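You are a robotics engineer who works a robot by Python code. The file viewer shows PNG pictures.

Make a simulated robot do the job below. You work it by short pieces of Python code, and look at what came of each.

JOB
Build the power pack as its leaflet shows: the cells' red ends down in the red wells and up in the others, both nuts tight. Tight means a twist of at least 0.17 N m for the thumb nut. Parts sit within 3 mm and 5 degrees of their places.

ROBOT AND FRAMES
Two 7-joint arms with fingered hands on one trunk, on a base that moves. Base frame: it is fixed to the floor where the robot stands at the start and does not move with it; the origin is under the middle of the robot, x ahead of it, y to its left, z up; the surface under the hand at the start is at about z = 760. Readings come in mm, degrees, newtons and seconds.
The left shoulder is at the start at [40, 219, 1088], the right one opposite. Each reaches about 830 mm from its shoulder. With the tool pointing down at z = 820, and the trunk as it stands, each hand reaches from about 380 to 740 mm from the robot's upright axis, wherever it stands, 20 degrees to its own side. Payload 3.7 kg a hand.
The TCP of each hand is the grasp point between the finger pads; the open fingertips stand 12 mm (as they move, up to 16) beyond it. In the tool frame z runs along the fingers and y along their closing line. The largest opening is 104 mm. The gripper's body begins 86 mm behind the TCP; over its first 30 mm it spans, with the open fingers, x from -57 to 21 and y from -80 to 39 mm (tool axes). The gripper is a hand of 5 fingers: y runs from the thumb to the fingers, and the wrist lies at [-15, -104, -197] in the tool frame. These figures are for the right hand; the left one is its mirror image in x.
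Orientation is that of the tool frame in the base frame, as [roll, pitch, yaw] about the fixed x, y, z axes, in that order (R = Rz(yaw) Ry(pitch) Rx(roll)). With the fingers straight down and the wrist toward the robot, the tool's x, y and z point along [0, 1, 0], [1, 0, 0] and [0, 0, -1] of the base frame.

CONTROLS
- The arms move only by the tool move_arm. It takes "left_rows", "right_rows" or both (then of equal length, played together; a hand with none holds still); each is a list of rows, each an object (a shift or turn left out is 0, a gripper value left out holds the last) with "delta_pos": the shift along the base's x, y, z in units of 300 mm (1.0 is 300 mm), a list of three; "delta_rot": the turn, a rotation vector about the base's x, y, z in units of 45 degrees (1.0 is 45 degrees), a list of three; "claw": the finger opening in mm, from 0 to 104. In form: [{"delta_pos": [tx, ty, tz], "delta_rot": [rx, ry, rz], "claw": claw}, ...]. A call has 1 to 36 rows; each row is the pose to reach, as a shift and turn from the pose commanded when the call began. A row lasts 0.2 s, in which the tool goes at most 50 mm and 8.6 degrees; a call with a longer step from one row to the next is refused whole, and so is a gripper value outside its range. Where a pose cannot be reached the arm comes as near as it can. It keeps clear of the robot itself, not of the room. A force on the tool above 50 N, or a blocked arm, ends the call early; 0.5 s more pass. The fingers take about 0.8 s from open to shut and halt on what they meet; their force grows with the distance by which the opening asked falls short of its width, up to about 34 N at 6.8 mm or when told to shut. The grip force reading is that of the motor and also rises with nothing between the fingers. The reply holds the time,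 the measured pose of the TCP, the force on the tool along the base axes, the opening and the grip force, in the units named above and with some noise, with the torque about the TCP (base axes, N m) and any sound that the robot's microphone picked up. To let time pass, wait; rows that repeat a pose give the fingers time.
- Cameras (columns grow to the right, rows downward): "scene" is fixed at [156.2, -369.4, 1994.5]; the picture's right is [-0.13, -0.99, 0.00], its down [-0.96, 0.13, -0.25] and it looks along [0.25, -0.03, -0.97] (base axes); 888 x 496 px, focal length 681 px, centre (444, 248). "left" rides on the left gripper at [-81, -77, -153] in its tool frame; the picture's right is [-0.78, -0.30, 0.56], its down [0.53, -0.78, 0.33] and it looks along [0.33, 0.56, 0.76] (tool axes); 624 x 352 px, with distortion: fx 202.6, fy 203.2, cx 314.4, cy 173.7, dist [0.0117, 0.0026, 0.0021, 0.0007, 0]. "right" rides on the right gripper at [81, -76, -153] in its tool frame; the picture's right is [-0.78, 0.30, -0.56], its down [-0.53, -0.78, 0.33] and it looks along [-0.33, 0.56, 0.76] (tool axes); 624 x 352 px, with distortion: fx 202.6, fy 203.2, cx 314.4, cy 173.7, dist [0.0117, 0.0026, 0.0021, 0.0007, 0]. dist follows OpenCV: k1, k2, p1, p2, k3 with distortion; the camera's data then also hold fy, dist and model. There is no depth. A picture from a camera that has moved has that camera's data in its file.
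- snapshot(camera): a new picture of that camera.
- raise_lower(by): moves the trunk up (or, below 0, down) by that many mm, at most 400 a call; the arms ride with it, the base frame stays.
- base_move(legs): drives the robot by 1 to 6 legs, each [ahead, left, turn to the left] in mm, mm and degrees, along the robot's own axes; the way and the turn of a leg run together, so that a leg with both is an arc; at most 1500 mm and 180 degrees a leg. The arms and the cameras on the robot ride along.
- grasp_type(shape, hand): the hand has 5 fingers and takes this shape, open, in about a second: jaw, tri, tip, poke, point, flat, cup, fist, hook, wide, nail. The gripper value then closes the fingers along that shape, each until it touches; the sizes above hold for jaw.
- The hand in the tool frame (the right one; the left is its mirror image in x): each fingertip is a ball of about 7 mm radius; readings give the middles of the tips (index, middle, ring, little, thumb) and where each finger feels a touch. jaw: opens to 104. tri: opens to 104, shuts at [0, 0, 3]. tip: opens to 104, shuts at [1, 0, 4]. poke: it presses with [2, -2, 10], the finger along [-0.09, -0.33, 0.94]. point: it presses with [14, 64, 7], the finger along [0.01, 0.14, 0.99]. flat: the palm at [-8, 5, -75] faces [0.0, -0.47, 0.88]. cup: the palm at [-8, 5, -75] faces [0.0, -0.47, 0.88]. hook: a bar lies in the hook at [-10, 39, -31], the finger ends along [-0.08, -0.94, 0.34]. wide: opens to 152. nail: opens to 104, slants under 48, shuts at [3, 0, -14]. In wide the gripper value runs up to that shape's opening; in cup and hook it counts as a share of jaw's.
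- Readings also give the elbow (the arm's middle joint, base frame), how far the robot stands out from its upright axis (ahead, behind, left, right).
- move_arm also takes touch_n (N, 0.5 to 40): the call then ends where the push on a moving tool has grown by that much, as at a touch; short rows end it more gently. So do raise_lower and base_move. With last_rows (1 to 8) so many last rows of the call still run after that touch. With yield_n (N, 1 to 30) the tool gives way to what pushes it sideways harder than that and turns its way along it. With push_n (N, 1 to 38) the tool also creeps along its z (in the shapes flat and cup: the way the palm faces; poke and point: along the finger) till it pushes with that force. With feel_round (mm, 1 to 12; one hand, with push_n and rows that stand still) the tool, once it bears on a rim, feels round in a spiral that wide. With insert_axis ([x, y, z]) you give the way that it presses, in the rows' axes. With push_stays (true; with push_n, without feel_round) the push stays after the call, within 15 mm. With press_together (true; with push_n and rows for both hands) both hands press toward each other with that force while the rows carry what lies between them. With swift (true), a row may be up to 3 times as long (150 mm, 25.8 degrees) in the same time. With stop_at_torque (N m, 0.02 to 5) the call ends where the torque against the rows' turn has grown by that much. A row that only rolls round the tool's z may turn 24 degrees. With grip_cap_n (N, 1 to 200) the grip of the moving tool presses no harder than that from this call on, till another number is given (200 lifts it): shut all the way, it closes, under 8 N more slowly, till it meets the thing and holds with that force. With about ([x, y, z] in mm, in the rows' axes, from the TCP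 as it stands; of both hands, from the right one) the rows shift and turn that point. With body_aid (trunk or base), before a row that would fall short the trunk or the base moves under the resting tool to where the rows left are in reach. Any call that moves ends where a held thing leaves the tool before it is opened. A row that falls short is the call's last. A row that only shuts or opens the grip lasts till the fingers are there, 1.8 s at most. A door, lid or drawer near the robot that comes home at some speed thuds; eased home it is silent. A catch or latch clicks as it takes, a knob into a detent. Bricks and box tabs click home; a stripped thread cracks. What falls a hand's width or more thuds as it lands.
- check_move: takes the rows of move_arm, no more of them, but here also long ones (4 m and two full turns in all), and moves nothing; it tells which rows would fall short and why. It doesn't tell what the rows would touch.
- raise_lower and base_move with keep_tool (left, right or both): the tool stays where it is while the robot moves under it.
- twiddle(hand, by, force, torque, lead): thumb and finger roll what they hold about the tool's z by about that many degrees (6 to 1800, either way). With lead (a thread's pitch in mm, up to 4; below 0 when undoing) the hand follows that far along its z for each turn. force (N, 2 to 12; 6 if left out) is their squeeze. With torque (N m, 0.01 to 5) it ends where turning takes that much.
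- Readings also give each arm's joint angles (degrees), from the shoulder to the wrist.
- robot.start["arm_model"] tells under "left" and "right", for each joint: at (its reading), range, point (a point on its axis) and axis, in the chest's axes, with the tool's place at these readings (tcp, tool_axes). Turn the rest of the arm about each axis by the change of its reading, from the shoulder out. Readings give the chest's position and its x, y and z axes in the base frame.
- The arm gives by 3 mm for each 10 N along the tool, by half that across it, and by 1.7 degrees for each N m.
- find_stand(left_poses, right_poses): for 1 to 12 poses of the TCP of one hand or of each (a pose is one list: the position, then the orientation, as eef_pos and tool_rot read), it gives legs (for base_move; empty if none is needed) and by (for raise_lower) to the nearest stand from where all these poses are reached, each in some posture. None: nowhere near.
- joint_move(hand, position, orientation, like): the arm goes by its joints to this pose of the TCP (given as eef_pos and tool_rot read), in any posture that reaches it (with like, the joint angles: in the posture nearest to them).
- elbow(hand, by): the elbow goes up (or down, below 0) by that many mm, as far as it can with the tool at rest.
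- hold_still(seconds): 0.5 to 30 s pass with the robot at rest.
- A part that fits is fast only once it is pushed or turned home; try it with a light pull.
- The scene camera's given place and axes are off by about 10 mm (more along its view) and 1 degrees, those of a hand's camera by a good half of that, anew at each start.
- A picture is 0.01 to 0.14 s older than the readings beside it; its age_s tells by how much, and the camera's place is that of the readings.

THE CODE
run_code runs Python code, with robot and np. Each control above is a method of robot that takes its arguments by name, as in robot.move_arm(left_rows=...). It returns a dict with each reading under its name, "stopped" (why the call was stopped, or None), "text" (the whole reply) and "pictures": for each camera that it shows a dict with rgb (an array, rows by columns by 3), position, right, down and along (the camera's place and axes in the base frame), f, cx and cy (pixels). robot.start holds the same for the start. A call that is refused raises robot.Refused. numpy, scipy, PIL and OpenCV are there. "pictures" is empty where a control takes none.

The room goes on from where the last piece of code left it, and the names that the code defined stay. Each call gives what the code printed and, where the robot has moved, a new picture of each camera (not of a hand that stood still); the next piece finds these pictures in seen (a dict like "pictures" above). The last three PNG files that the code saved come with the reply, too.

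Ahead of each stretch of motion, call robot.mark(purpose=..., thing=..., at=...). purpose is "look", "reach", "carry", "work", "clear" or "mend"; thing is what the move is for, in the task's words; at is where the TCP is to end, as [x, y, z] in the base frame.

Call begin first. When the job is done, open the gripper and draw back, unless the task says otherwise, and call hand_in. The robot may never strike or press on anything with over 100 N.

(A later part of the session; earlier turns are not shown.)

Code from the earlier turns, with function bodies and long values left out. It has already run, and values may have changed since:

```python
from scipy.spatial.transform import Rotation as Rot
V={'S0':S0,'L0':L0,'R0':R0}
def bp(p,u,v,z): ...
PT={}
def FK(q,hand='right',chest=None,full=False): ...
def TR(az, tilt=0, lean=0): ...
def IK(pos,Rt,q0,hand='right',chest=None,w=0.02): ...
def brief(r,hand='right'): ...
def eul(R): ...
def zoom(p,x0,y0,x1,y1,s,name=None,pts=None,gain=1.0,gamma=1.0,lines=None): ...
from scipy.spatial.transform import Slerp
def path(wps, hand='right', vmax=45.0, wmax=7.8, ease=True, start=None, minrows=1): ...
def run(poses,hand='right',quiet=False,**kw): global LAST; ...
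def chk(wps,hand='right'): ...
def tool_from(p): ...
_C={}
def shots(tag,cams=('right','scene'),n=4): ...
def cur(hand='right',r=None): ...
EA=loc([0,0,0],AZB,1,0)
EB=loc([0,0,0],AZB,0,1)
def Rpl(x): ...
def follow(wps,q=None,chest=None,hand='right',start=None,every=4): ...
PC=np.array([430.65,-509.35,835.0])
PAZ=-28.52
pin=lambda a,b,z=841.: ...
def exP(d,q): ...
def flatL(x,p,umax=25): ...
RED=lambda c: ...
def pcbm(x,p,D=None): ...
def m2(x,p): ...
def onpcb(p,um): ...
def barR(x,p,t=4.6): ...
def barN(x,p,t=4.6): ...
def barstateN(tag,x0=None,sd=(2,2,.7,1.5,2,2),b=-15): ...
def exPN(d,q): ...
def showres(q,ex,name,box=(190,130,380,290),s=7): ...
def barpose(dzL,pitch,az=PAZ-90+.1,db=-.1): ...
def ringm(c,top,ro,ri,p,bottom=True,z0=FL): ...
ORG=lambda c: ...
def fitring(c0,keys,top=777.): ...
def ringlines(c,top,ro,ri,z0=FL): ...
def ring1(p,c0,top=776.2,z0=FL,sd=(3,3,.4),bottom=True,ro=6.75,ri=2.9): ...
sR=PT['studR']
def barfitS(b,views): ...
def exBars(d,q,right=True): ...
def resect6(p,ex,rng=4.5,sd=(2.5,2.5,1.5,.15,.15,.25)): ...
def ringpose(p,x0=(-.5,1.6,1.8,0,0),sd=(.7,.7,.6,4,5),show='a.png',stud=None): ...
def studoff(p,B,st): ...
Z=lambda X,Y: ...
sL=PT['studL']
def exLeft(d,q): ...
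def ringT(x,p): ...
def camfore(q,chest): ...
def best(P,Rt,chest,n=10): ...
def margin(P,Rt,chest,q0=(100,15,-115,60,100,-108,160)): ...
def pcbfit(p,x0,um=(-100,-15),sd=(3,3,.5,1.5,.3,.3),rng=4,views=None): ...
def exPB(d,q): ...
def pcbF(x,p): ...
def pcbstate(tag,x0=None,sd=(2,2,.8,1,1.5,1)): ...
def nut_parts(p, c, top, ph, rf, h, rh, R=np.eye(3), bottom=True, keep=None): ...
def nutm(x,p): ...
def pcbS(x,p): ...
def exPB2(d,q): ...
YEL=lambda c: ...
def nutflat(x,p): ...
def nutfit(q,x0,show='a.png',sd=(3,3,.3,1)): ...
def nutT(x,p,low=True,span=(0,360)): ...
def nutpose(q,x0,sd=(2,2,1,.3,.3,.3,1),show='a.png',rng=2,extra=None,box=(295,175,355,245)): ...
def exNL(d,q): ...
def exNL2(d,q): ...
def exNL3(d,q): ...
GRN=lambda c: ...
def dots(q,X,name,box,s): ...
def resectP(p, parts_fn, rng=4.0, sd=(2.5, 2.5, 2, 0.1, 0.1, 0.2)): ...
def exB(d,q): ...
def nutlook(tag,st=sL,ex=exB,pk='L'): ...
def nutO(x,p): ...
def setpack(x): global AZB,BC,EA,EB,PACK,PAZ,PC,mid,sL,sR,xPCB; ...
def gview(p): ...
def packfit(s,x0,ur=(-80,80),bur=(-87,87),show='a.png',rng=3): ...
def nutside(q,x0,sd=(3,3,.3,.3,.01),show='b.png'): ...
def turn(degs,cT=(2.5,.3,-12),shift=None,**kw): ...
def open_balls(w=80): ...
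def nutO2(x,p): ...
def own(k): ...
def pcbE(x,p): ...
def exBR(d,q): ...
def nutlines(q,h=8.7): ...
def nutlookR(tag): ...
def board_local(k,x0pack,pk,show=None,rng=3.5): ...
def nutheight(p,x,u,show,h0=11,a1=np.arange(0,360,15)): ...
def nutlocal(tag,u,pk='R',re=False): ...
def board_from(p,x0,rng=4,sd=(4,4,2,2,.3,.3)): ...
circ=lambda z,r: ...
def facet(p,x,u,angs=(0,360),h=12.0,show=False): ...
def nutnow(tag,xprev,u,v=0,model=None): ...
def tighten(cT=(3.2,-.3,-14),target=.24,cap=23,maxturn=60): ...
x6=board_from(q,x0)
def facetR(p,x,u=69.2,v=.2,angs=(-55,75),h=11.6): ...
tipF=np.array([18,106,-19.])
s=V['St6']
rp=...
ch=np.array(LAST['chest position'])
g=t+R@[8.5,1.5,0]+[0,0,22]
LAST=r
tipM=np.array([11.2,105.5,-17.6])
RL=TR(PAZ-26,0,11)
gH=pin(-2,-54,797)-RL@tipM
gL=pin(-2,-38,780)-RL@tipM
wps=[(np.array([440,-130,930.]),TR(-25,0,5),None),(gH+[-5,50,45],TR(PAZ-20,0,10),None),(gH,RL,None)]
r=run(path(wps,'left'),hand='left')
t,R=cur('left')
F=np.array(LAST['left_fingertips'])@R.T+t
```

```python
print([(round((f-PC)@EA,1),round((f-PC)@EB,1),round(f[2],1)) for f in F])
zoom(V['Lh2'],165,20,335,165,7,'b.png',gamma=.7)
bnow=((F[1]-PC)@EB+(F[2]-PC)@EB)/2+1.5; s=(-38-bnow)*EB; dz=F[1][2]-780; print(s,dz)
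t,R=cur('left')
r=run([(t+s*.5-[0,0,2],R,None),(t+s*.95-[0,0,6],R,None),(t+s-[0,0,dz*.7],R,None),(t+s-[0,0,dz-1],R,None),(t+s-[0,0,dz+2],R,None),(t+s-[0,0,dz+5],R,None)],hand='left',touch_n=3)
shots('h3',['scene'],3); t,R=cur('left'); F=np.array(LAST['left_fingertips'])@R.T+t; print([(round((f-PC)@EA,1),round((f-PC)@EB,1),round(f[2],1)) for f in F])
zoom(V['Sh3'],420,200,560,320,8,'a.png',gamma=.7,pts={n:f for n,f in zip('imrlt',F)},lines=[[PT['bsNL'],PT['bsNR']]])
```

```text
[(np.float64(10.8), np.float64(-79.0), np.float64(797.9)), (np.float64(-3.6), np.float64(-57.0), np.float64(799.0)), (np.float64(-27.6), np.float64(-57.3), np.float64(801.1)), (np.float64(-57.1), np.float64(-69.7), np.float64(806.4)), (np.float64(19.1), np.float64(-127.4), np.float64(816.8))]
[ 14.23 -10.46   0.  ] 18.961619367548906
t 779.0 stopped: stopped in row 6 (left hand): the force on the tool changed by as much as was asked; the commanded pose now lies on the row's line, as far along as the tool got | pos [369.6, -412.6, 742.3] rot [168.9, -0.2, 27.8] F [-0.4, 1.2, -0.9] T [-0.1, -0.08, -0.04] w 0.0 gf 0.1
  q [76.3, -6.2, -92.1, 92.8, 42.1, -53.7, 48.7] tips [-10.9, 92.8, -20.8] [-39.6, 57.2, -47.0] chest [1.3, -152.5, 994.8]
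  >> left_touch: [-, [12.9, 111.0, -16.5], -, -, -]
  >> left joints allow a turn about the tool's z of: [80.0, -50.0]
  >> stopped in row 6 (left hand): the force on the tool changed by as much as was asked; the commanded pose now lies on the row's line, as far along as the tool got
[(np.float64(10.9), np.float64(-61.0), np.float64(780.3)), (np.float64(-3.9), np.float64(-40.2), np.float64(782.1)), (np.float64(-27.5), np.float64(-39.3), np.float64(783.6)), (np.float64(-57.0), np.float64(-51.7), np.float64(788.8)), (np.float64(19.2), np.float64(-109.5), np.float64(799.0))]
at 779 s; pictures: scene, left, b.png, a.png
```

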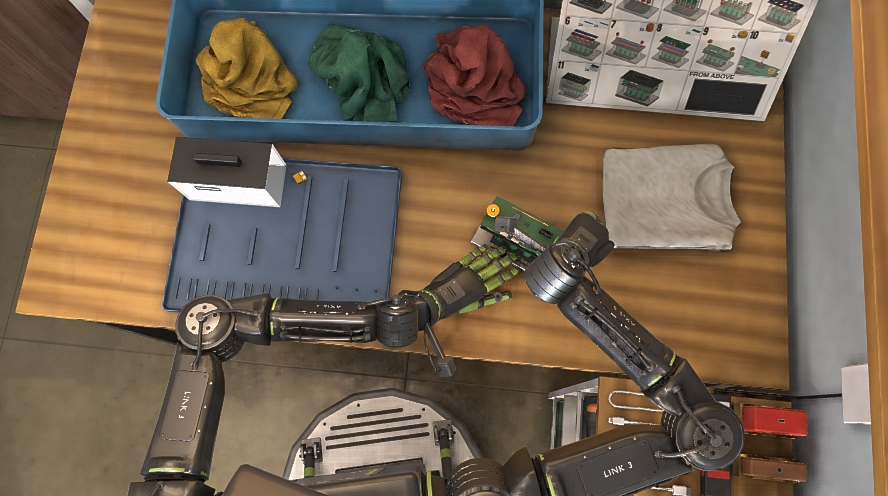

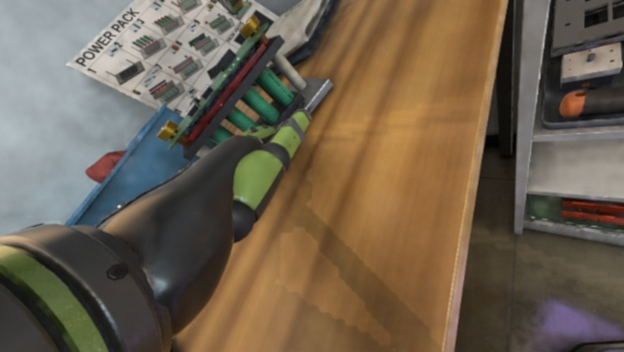

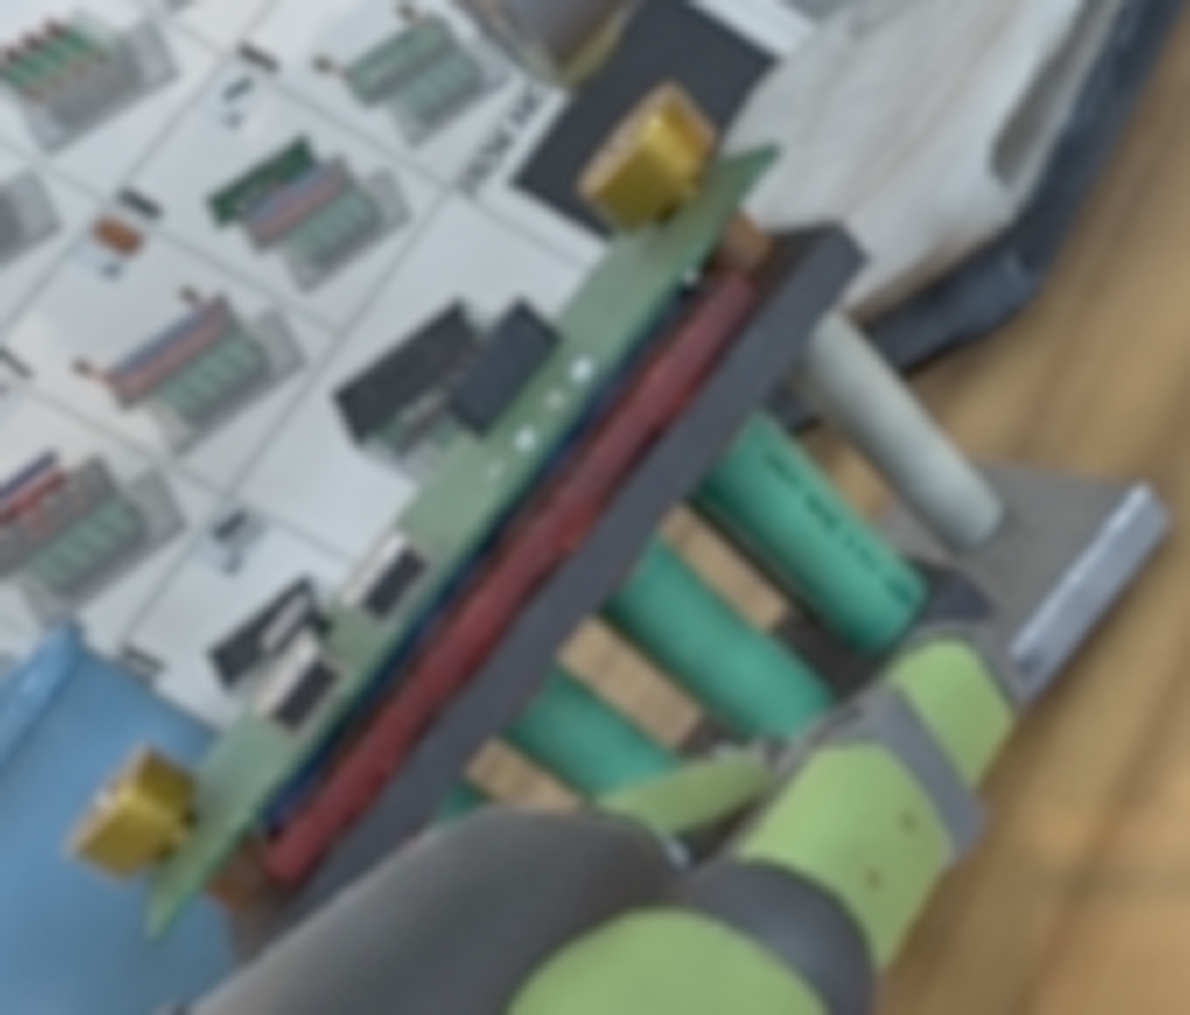

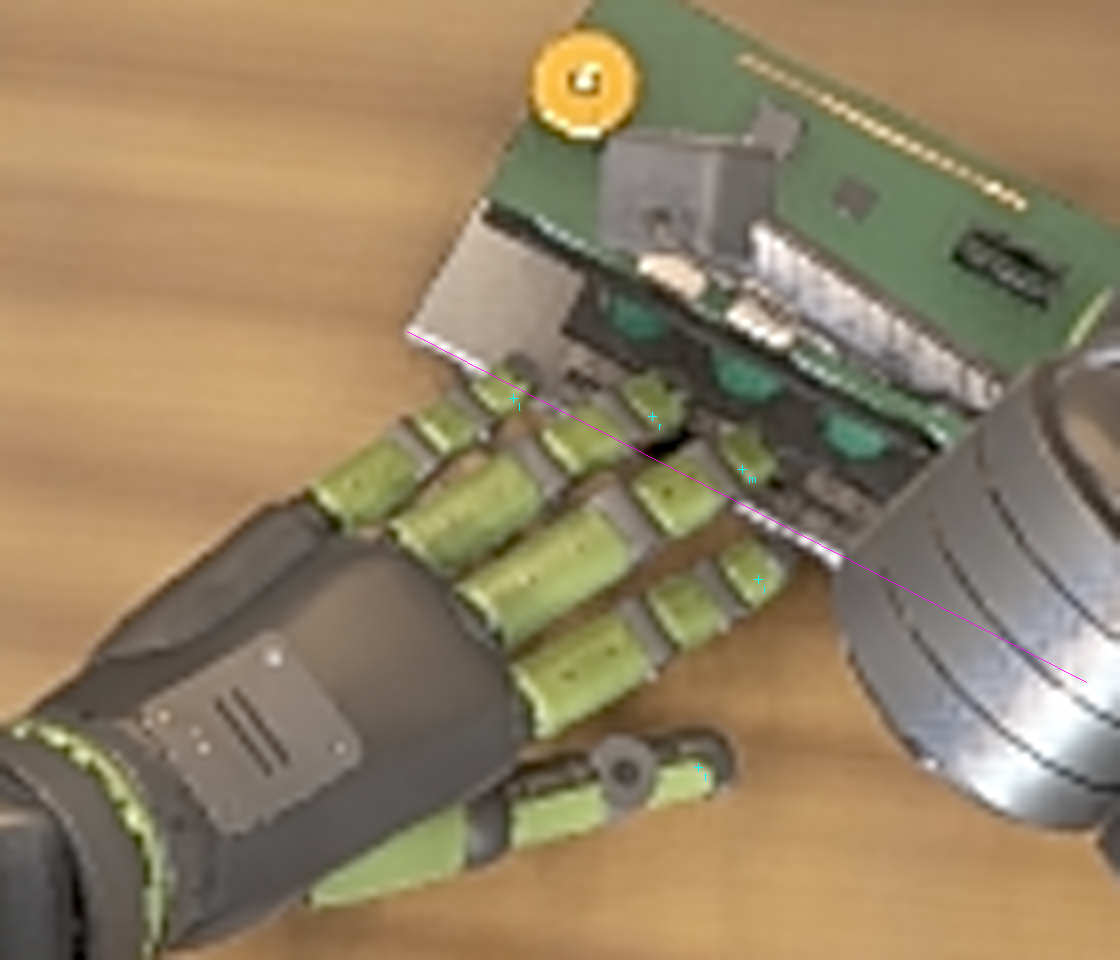

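```python
t,R=cur('left'); robot.mark(purpose='work',thing='base',at=[float(v) for v in t-[0,0,8]])
r=run([(t-1.5*EB-[0,0,z],R,None) for z in (1,3,5,7,9,9,9)],hand='left',touch_n=20)
print(LAST['left_fingertips'],LAST['left_elbow'])
shots('h4',['scene'],3); print(packfit(V['Sh4'],PACK,ur=(-80,20),bur=(-88,-70),rng=3))
```

```text
t 780.9 stopped: None | pos [368.4, -413.2, 735.9] rot [167.6, -0.3, 27.9] F [-0.8, 2.6, 6.5] T [-0.63, -0.39, 0.08] w 0.0 gf 0.0
  q [74.9, -5.8, -92.5, 93.2, 39.4, -52.9, 49.6] tips [-10.9, 92.8, -20.8] [-39.6, 57.2, -47.0] chest [-0.4, -153.6, 995.7]
  >> left_mean force: [-0.76, 2.31, 6.17]
  >> left_touch: [-, [12.0, 111.1, -18.9], [32.4, 98.5, -20.1], -, -]
  >> right_mean force: [-0.31, -0.63, 0.09]
  >> left joints allow a turn about the tool's z of: [80.0, -50.0]
[[-10.9, 92.8, -20.8], [11.1, 107.1, -22.3], [33.3, 97.8, -24.8], [55.2, 73.2, -34.1], [-39.6, 57.2, -47.0]] [342.0, 13.9, 913.5]
fit [ 24.4  -13.64  -7.79] +- [0.22 0.19 0.26] n [10, 31] rms 0.34
[ 24.4  -13.64  -7.79]
at 781 s; pictures: scene, left, a.png
```

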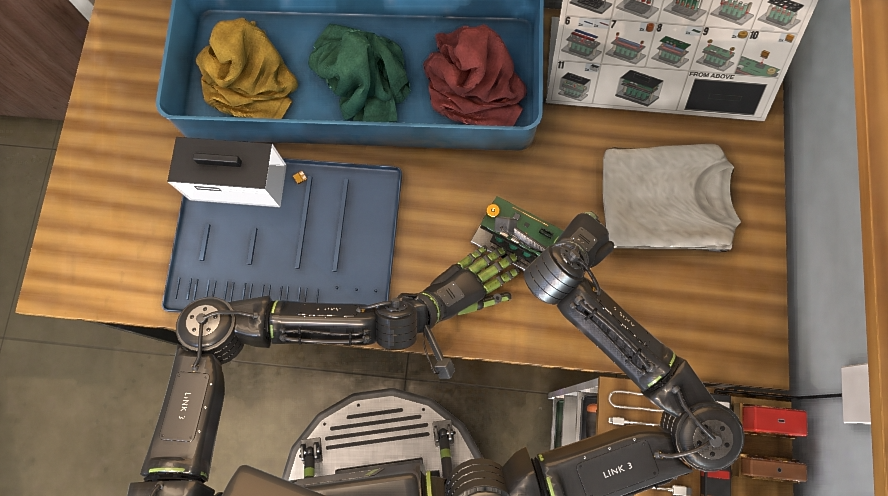

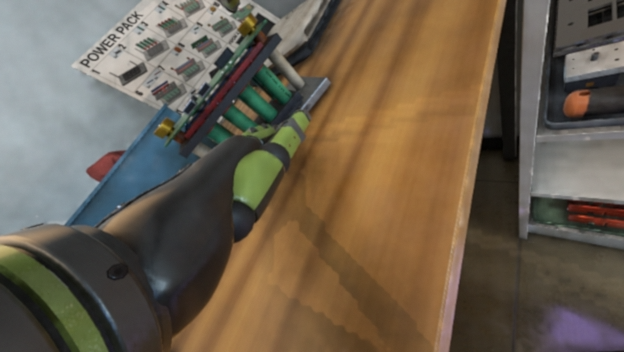

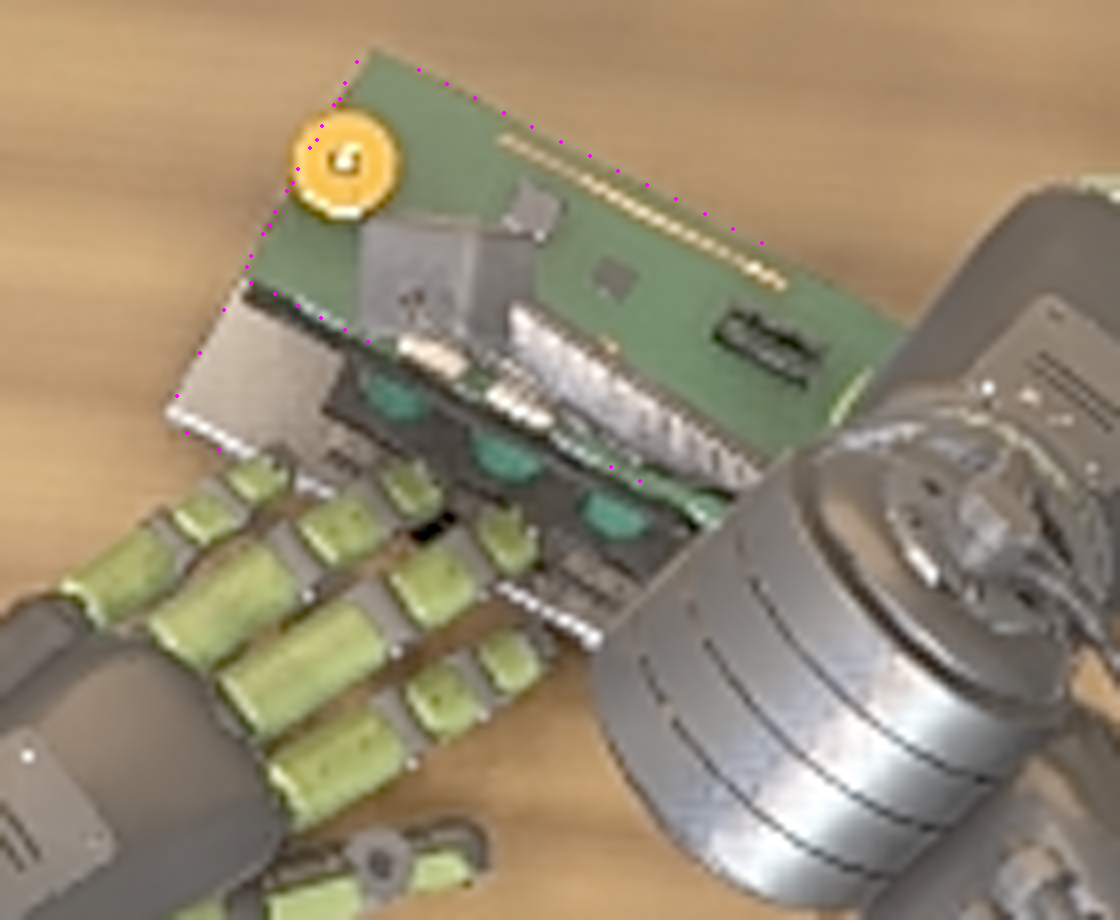

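```python
t,R=cur('left'); dh=np.array([np.cos(np.radians(PAZ-26)),np.sin(np.radians(PAZ-26)),0])
r=run([(t-dh*z*.3-[0,0,z],R,None) for z in (3,6,9,10,10,10)],hand='left',touch_n=12)
print(LAST['left_fingertips'])
shots('t7',['right'],4); q=V['Rt7']; q['pk']='R'; q['re']=False; q['rt']=tool_from(q); x7=board_from(q,x6,rng=5); t,R=q['rt']
c=x7[:3]+Rpl(x7)@[69.2,0.2,0]; ft=(c-t)@R; print(ft,facet(q,x7,-70),facetR(q,x7)); dots(q,pcbE(x7,q)[0],'a.png',(60,100,360,300),4)
```

```text
t 782.6 stopped: None | pos [368.6, -413.8, 731.7] rot [166.4, -0.6, 27.9] F [0.5, 0.1, 12.5] T [-1.02, -0.77, 0.05] w 0.0 gf 0.1
  q [73.7, -5.3, -93.0, 93.7, 36.6, -52.1, 50.4] tips [-10.9, 92.8, -20.8] [-39.6, 57.2, -47.0] chest [-0.7, -153.5, 995.7]
  >> left_mean force: [0.51, -0.09, 12.47]
  >> left_touch: [-, [12.0, 111.7, -21.0], [34.2, 102.6, -24.2], -, -]
  >> right_mean force: [-0.14, 0.18, 0.23]
  >> left joints allow a turn about the tool's z of: [30.0, -50.0]
[[-10.9, 92.8, -20.8], [10.7, 110.5, -23.1], [32.8, 100.2, -27.1], [53.8, 73.5, -33.9], [-39.6, 57.2, -47.0]]
fit [ 452.63 -524.72  848.89 -127.21    0.09    0.23] +- [0.15 0.1  0.33 0.07 0.26 0.21] n [49] rms 0.13
[ 3.2  -3.32 16.29] (np.float64(9.9), np.float64(0.135), np.float64(0.07), array([-0.5, -0.4])) (9.2, 0.105, 0.056)
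at 783 s; pictures: scene, left, a.png
```

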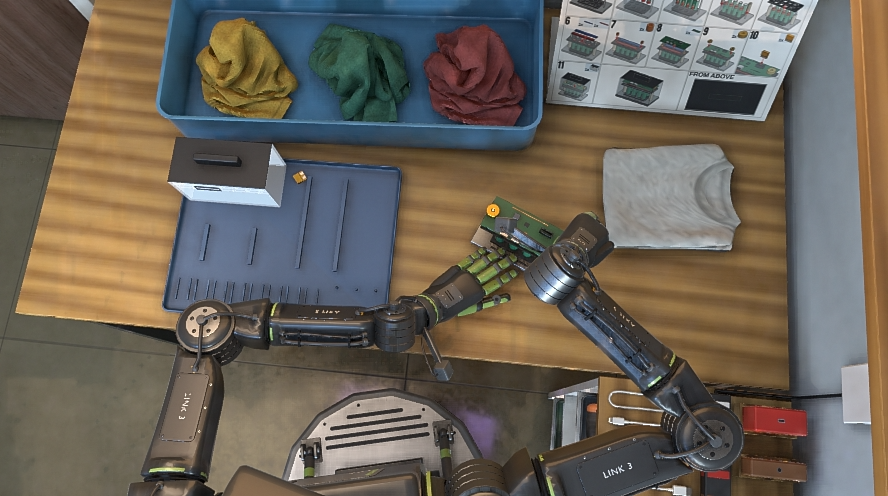

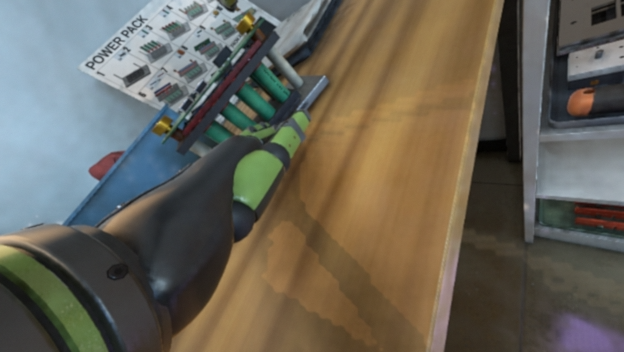

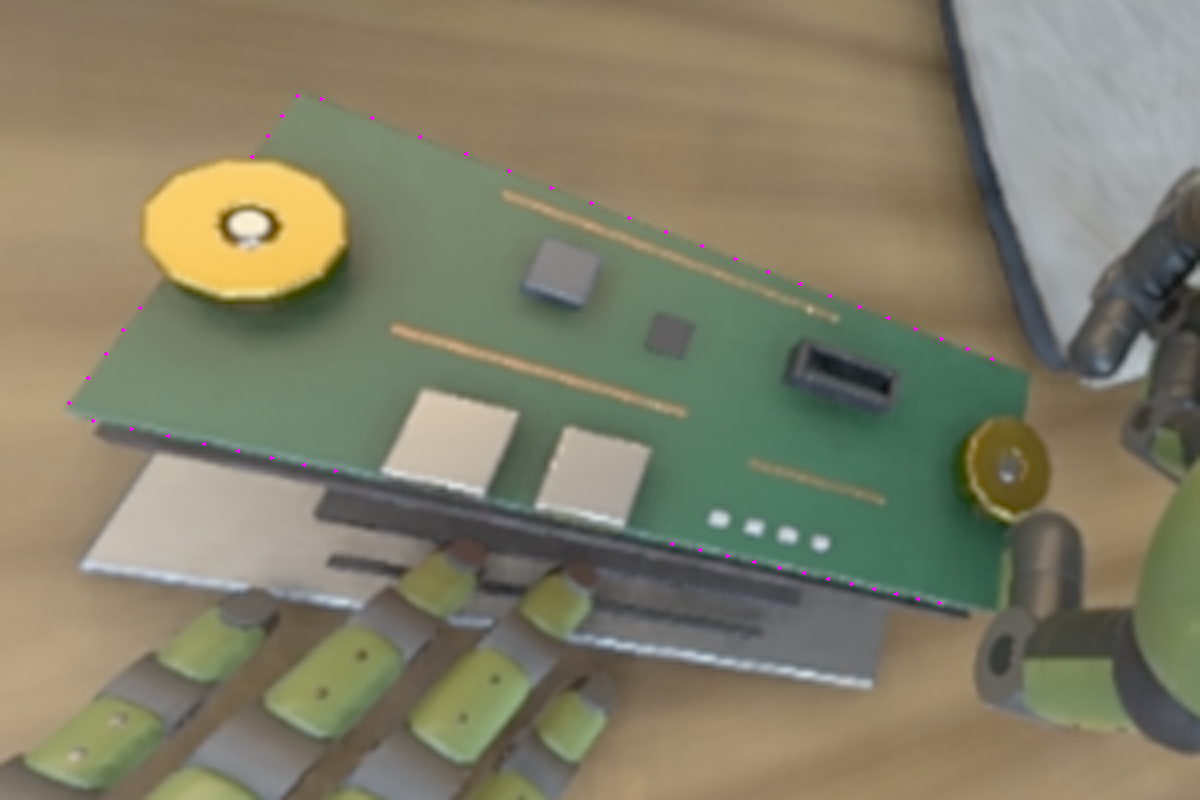

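```python
_C.clear(); tc,Rc=cur(); Rn=TR(-28.5,0,1.0); g=c+(tc-t)-Rn@[0.9,-1.0,-6.0]; d=g-tc; print(d)
robot.mark(purpose='reach',thing='thumb nut',at=[float(v) for v in g])
sl=Slerp([0,1],Rot.from_matrix([Rc,Rn]))
r=run([(tc+d*[f,f,h],sl(f).as_matrix(),33) for f,h in ((.25,0),(.6,.05),(.9,.15),(1,.35),(1,.6),(1,.8),(1,.93))],touch_n=3)
x8,cN=nutnow('t8',x7,69.2,.2); print(LAST['left_force'])
```

```text
[  0.74   3.33 -22.26]
t 785.3 stopped: None | pos [411.6, -580.9, 845.1] rot [179.0, -0.2, 61.4] F [0.1, -0.3, 0.2] T [0.02, 0.01, 0.02] w 33.1 gf 0.0
  q [110.8, 89.9, -101.1, 124.1, 61.6, -80.3, 63.7] tips [2.5, 23.8, -12.7] [2.0, -25.1, -15.4] chest [-0.9, -153.7, 995.7]
  >> left_touch: [-, [12.7, 111.2, -17.7], [33.4, 94.9, -18.4], -, -]
  >> right joints allow a turn about the tool's z of: [120.0, -210.0]
fit [ 450.52 -524.97  848.71 -127.12    0.04    0.22] +- [0.35 0.15 0.44 0.11 0.25 0.22] n [47] rms 0.12
stud foot in tool [ 1.34 -0.62 -4.53] nut middle [  1.37  -0.48 -12.53]
[3.4, -2.9, 15.8]
at 785 s; pictures: scene, right, left, b.png
```

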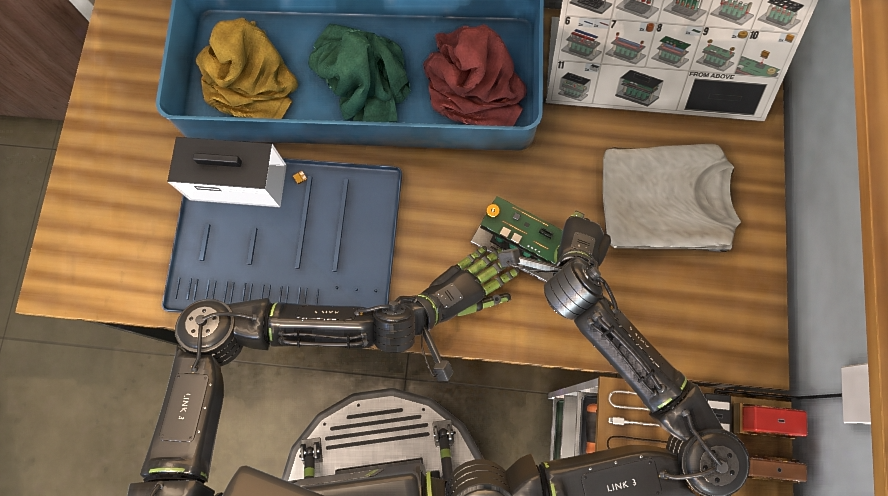

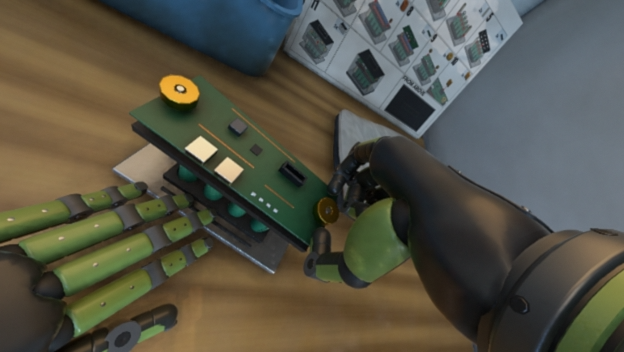

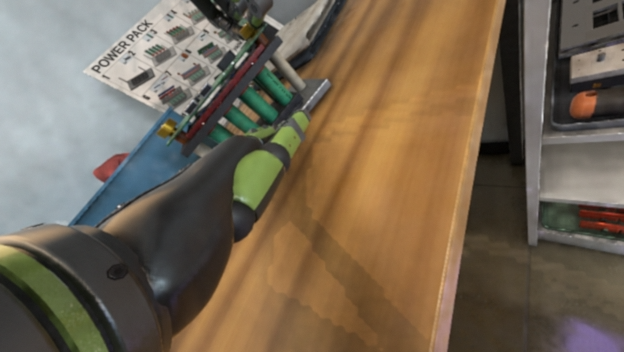

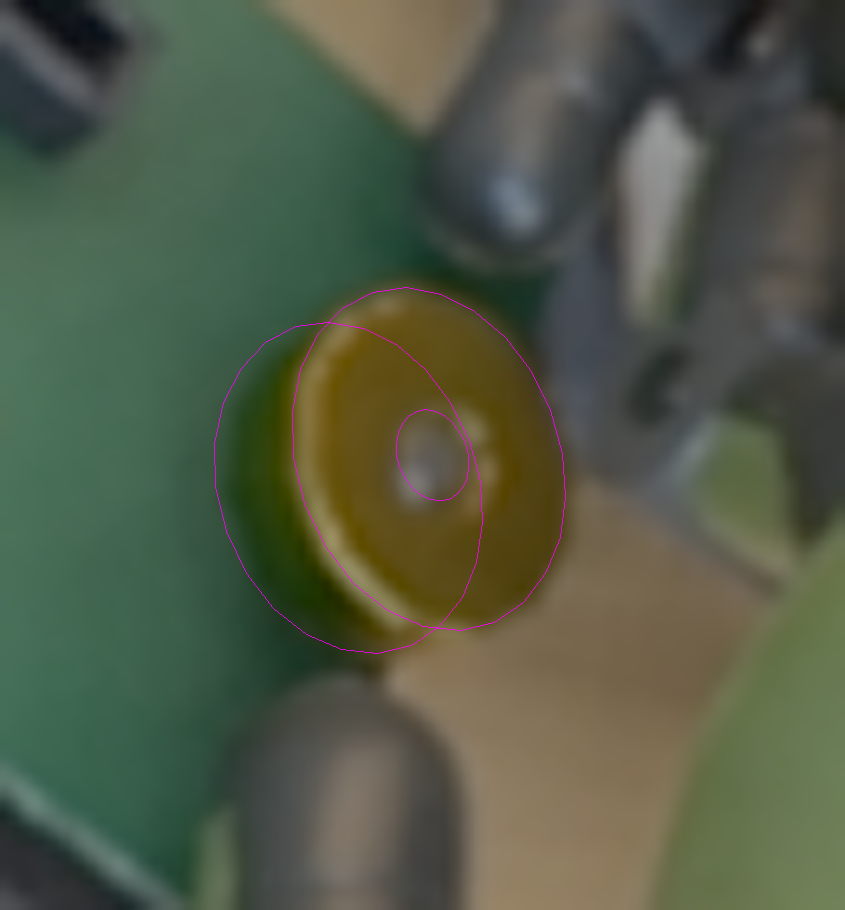

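```python
import inspect
x9,n9=nutnow('u0',x8,69.2,.2); print(x9, facetR(V['Ru0'],x9))
from PIL import Image
Image.fromarray(V['Ru0']['rgb']).resize((1248,704),Image.BICUBIC).save('a.png')
Image.fromarray(V['Su0']['rgb']).resize((1332,744),Image.BICUBIC).save('c.png')
```

```text
fit [ 450.47 -525.    848.78 -127.09    0.01    0.26] +- [0.35 0.15 0.44 0.11 0.25 0.21] n [49] rms 0.16
stud foot in tool [ 1.28 -0.61 -4.56] nut middle [  1.31  -0.48 -12.56]
[ 450.47 -525.    848.78 -127.09    0.01    0.26] (10.2, 0.154, 0.234)
at 785 s; pictures: b.png, a.png, c.png
```

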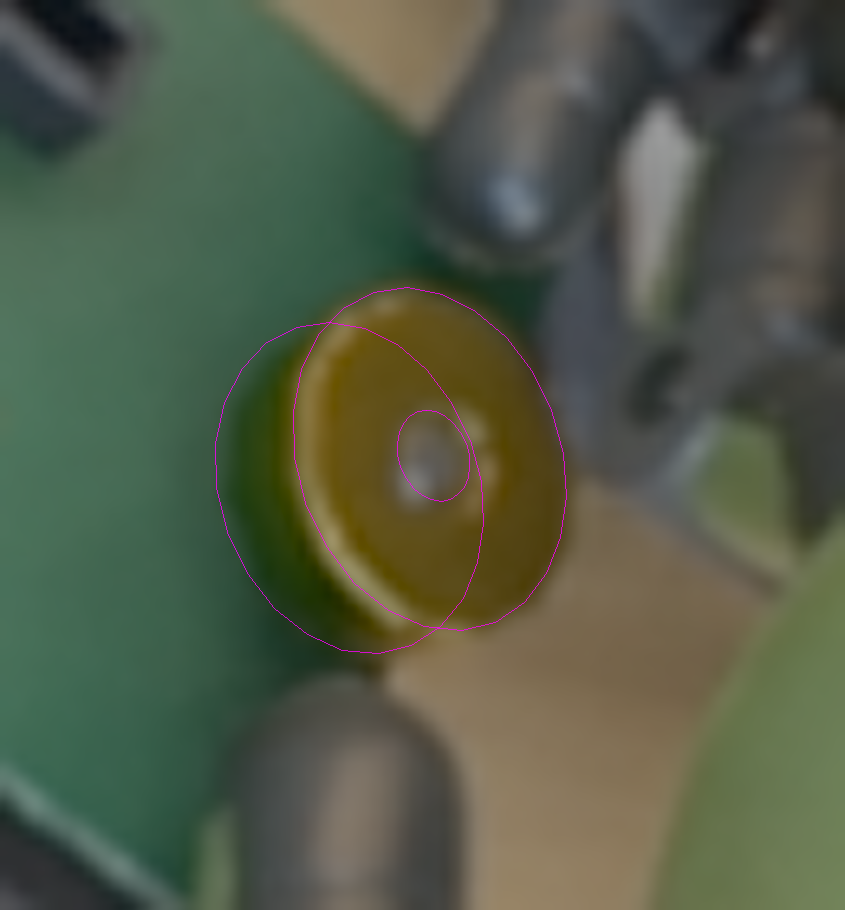

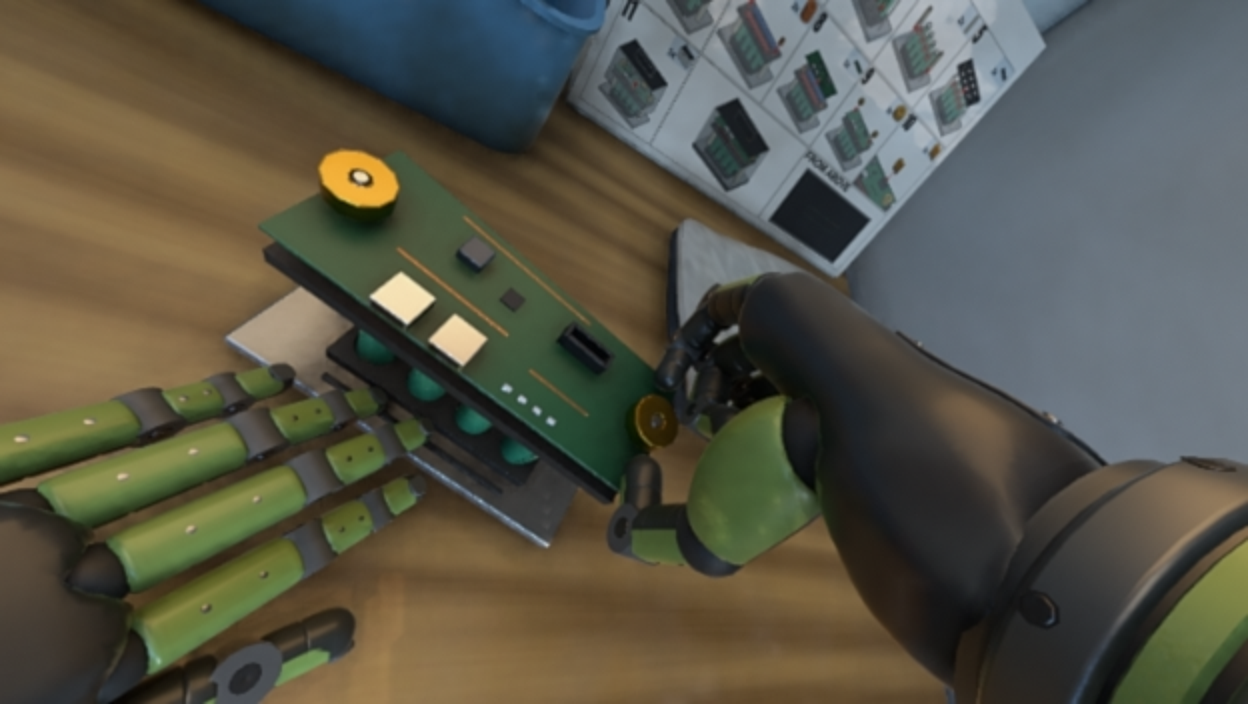

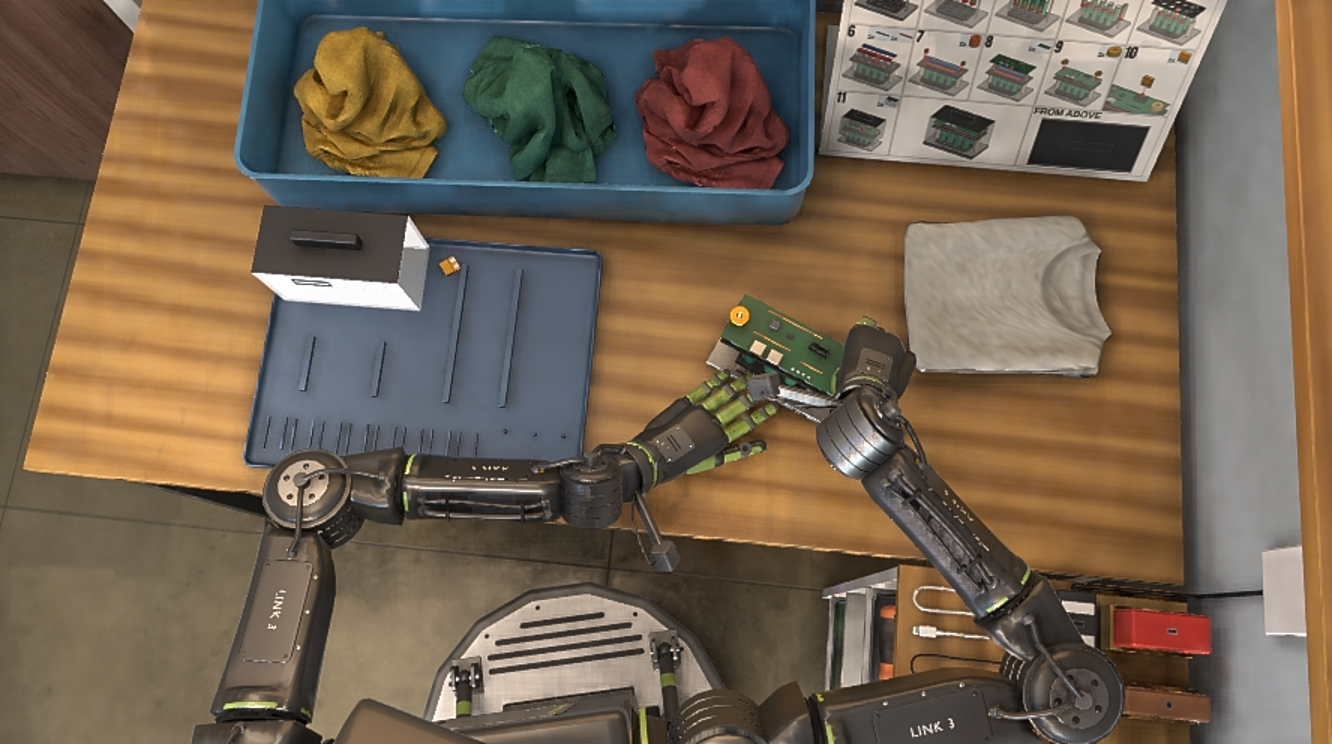

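```python
def tighten(cT=(3.2,-.3,-14),target=.24,cap=25,maxturn=60,fmax=10):
    t,R=cur(); r=run([(t,R,0)],grip_cap_n=cap); tot=0; ok=False
    if r['right_width']<7 or np.hypot(*r['right_force'][:2])>fmax: print('poor grip')
    else:
        for k in range(4):
            T0=LAST['right_ft_torque'][2]; y0=LAST['right_tool_rot'][2]
            degs=list(np.arange(2.5,22.6,2.5)) if T0<.12 else list(np.arange(1.5,12.1,1.5))
            r=turn(degs,cT=cT,stop_at_torque=float(np.clip(target-T0,.04,.4))); tot+=y0-r['right_tool_rot'][2]
            T=r['right_ft_torque'][2]
            if T>=target-.025: ok=True; break
            if r['right_width']<6 or (r['stopped'] and 'torque' not in r['stopped']) or np.hypot(*r['right_force'][:2])>fmax or tot>maxturn-15: break
    p=dict(robot.snapshot(camera='right')['pictures']['right']); p['cam']='right'; V['last_grip']=p
    r=robot.move_arm(right_rows=[{'claw':32}]); globals()['LAST']=r; brief(r); print('turned',round(tot,1),'reached',ok); return ok
t,R=cur(); g=t+R@np.array([.45,.45,1.5])
robot.mark(purpose='work',thing='right thumb nut',at=g.round(0).tolist())
r=run([(g,R,33)])
ok=tighten()
x10,n10=nutnow('u1',x9,69.2,.2); print(facetR(V['Ru1'],x10)); print(LAST['left_force'])
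zoom(V['last_grip'],295,175,360,245,13,'a.png',gamma=.6)
```

```text
t 785.8 stopped: None | pos [411.5, -580.3, 844.6] rot [179.0, -0.2, 61.4] F [-0.8, 1.6, 0.0] T [-0.03, -0.02, -0.01] w 33.1 gf 0.0
  q [110.7, 89.6, -101.2, 124.1, 61.5, -80.3, 64.1] tips [2.5, 23.8, -12.7] [2.0, -25.1, -15.4] chest [-0.9, -153.7, 995.7]
  >> left_touch: [-, [13.0, 111.4, -18.0], [32.9, 97.0, -19.3], -, -]
  >> right joints allow a turn about the tool's z of: [120.0, -210.0]
t 787.3 stopped: None | pos [412.2, -578.7, 845.2] rot [179.0, -0.1, 61.5] F [2.2, 4.0, 0.4] T [-0.03, 0.0, 0.02] w 14.9 gf 25.4
  q [110.6, 89.5, -101.2, 124.2, 61.4, -80.3, 64.2] tips [2.6, 12.7, -14.7] [3.0, -15.9, -15.9] chest [-0.7, -153.3, 995.7]
  >> left_mean force: [2.54, -2.72, 16.38]
  >> left_touch: [-, [12.9, 110.9, -18.4], [32.6, 97.0, -17.9], -, -]
  >> right_mean force: [0.48, 0.61, 0.11]
  >> right_touch: [[1.0, 9.8, -14.1], -, -, -, [1.3, -11.7, -16.0]]
  >> right joints allow a turn about the tool's z of: [120.0, -210.0]
t 789.6 stopped: None | pos [412.8, -577.9, 843.3] rot [178.8, -0.1, 39.4] F [4.3, 3.3, -0.2] T [-0.05, 0.06, 0.08] w 13.2 gf 24.6
  q [108.4, 81.7, -100.5, 123.8, 58.0, -95.4, 89.0] tips [2.6, 12.7, -14.7] [2.0, -14.9, -15.3] chest [1.0, -153.0, 995.8]
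  >> left_touch: [-, [13.3, 110.8, -18.3], -, -, -]
  >> right_touch: [[0.9, 9.2, -14.9], -, -, -, [1.6, -10.9, -14.9]]
  >> right joints allow a turn about the tool's z of: [100.0, -240.0]
t 791.8 stopped: None | pos [413.1, -578.4, 843.2] rot [178.7, 0.0, 16.9] F [5.0, 3.8, -0.2] T [-0.08, 0.07, 0.08] w 13.1 gf 25.4
  q [107.7, 73.2, -102.0, 118.7, 61.5, -108.5, 111.4] tips [2.6, 12.7, -14.7] [2.0, -14.9, -15.3] chest [2.5, -153.6, 998.8]
  >> left_touch: [-, [13.9, 111.1, -18.5], -, -, -]
  >> right_touch: [[0.7, 9.7, -14.0], -, -, -, [0.8, -10.5, -15.4]]
  >> right joints allow a turn about the tool's z of: [80.0, -260.0]
t 794.0 stopped: None | pos [412.3, -578.4, 843.3] rot [178.7, -0.1, -5.7] F [7.0, 0.3, 1.2] T [-0.01, 0.09, 0.21] w 12.7 gf 25.2
  q [113.6, 65.1, -111.0, 110.2, 72.2, -115.2, 133.0] tips [2.6, 12.7, -14.7] [1.2, -14.4, -15.1] chest [0.0, -153.6, 996.5]
  >> left_touch: [-, [12.8, 110.9, -17.5], -, -, -]
  >> right_touch: [[0.8, 9.2, -13.9], -, -, -, [-0.4, -10.3, -15.2]]
  >> right joints allow a turn about the tool's z of: [50.0, -280.0]
t 796.6 stopped: None | pos [412.6, -578.5, 843.6] rot [178.6, 0.0, -5.1] F [0.0, -0.4, 0.0] T [0.01, -0.02, 0.01] w 33.4 gf 0.0
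  q [113.5, 65.0, -111.0, 110.2, 71.9, -115.0, 132.3] tips [2.0, 23.3, -14.0] [2.6, -23.5, -14.3] chest [0.6, -154.0, 997.7]
  >> left_mean force: [1.18, -2.07, 16.74]
  >> left_touch: [-, [13.9, 110.1, -18.3], -, -, -]
  >> right_mean force: [1.08, 0.36, 0.01]
  >> right joints allow a turn about the tool's z of: [50.0, -280.0]
turned 67.2 reached False
fit [ 449.95 -522.86  851.62 -127.95   -0.03    0.29] +- [0.09 0.15 0.38 0.07 0.3  0.28] n [31] rms 0.15
stud foot in tool [-5.16 -0.02 -6.29] nut middle [ -5.17   0.18 -14.29]
(19.1, 0.812, 1.043)
[0.9, -2.7, 16.4]
at 797 s; pictures: scene, right, b.png, a.png
```

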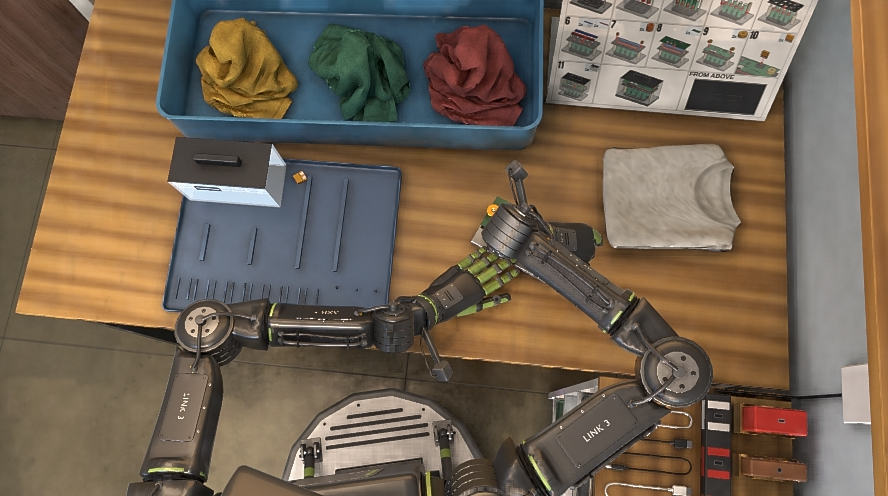

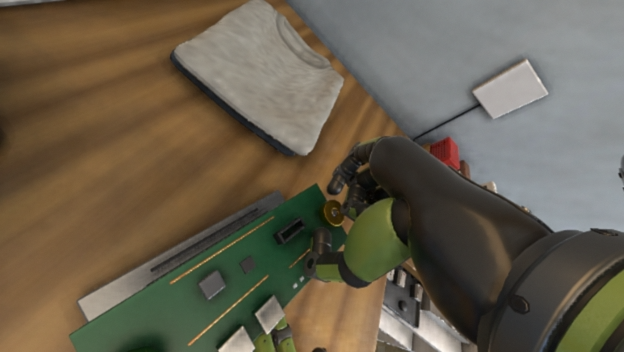

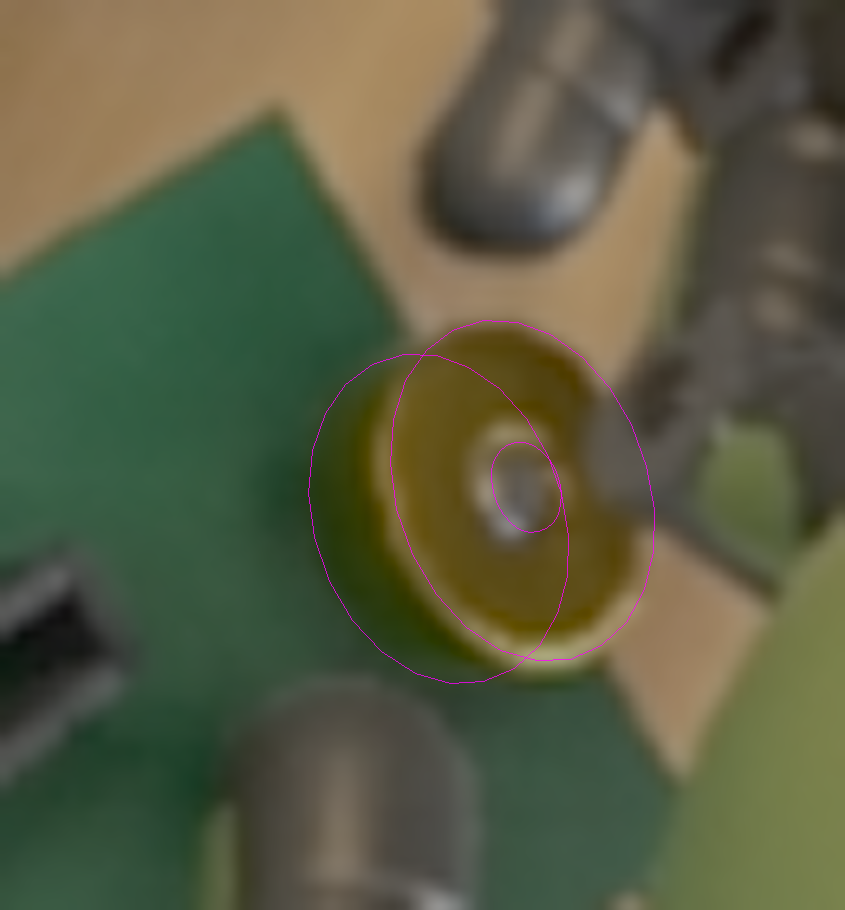

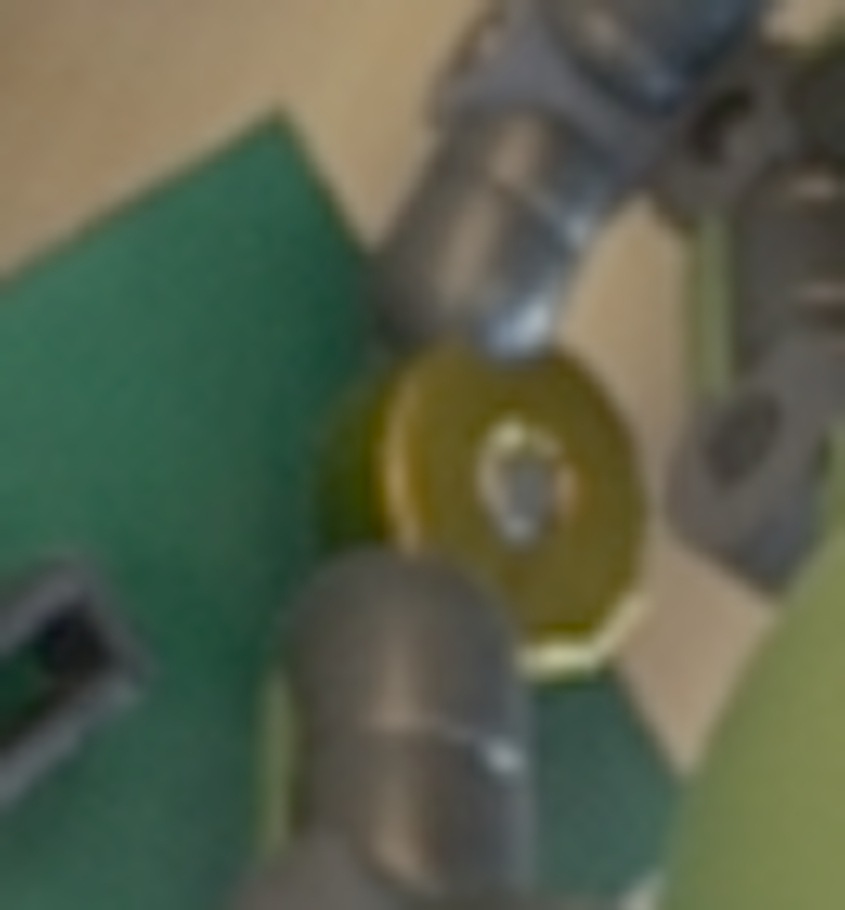

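```python
t,R=cur(); g=t+R@np.array([-5.3,.9,0])
robot.mark(purpose='work',thing='right thumb nut',at=g.round(0).tolist())
r=run([(g,R,33)])
x11,n11=nutnow('u2',x10,69.2,.2); print(LAST['left_force'])
Image.fromarray(V['Ru2']['rgb']).resize((1248,704),Image.BICUBIC).save('a.png')
```

```text
t 798.0 stopped: None | pos [404.2, -578.8, 844.1] rot [179.1, -0.1, -6.1] F [-0.4, -0.1, -0.9] T [0.03, -0.01, -0.01] w 33.4 gf 0.1
  q [113.5, 66.3, -110.6, 111.4, 72.5, -115.6, 133.4] tips [2.0, 23.3, -14.0] [2.1, -24.1, -15.0] chest [-0.9, -152.0, 997.5]
  >> left_touch: [-, [8.8, 108.7, -13.7], [33.1, 97.7, -17.6], -, -]
  >> right joints allow a turn about the tool's z of: [50.0, -280.0]
fit [ 450.23 -522.83  850.3  -127.84   -0.01    0.24] +- [0.12 0.17 0.37 0.06 0.3  0.28] n [30] rms 0.19
stud foot in tool [ 2.81 -0.8  -6.88] nut middle [  2.81  -0.69 -14.88]
[-3.2, 3.6, 14.3]
at 798 s; pictures: scene, right, b.png, a.png
```

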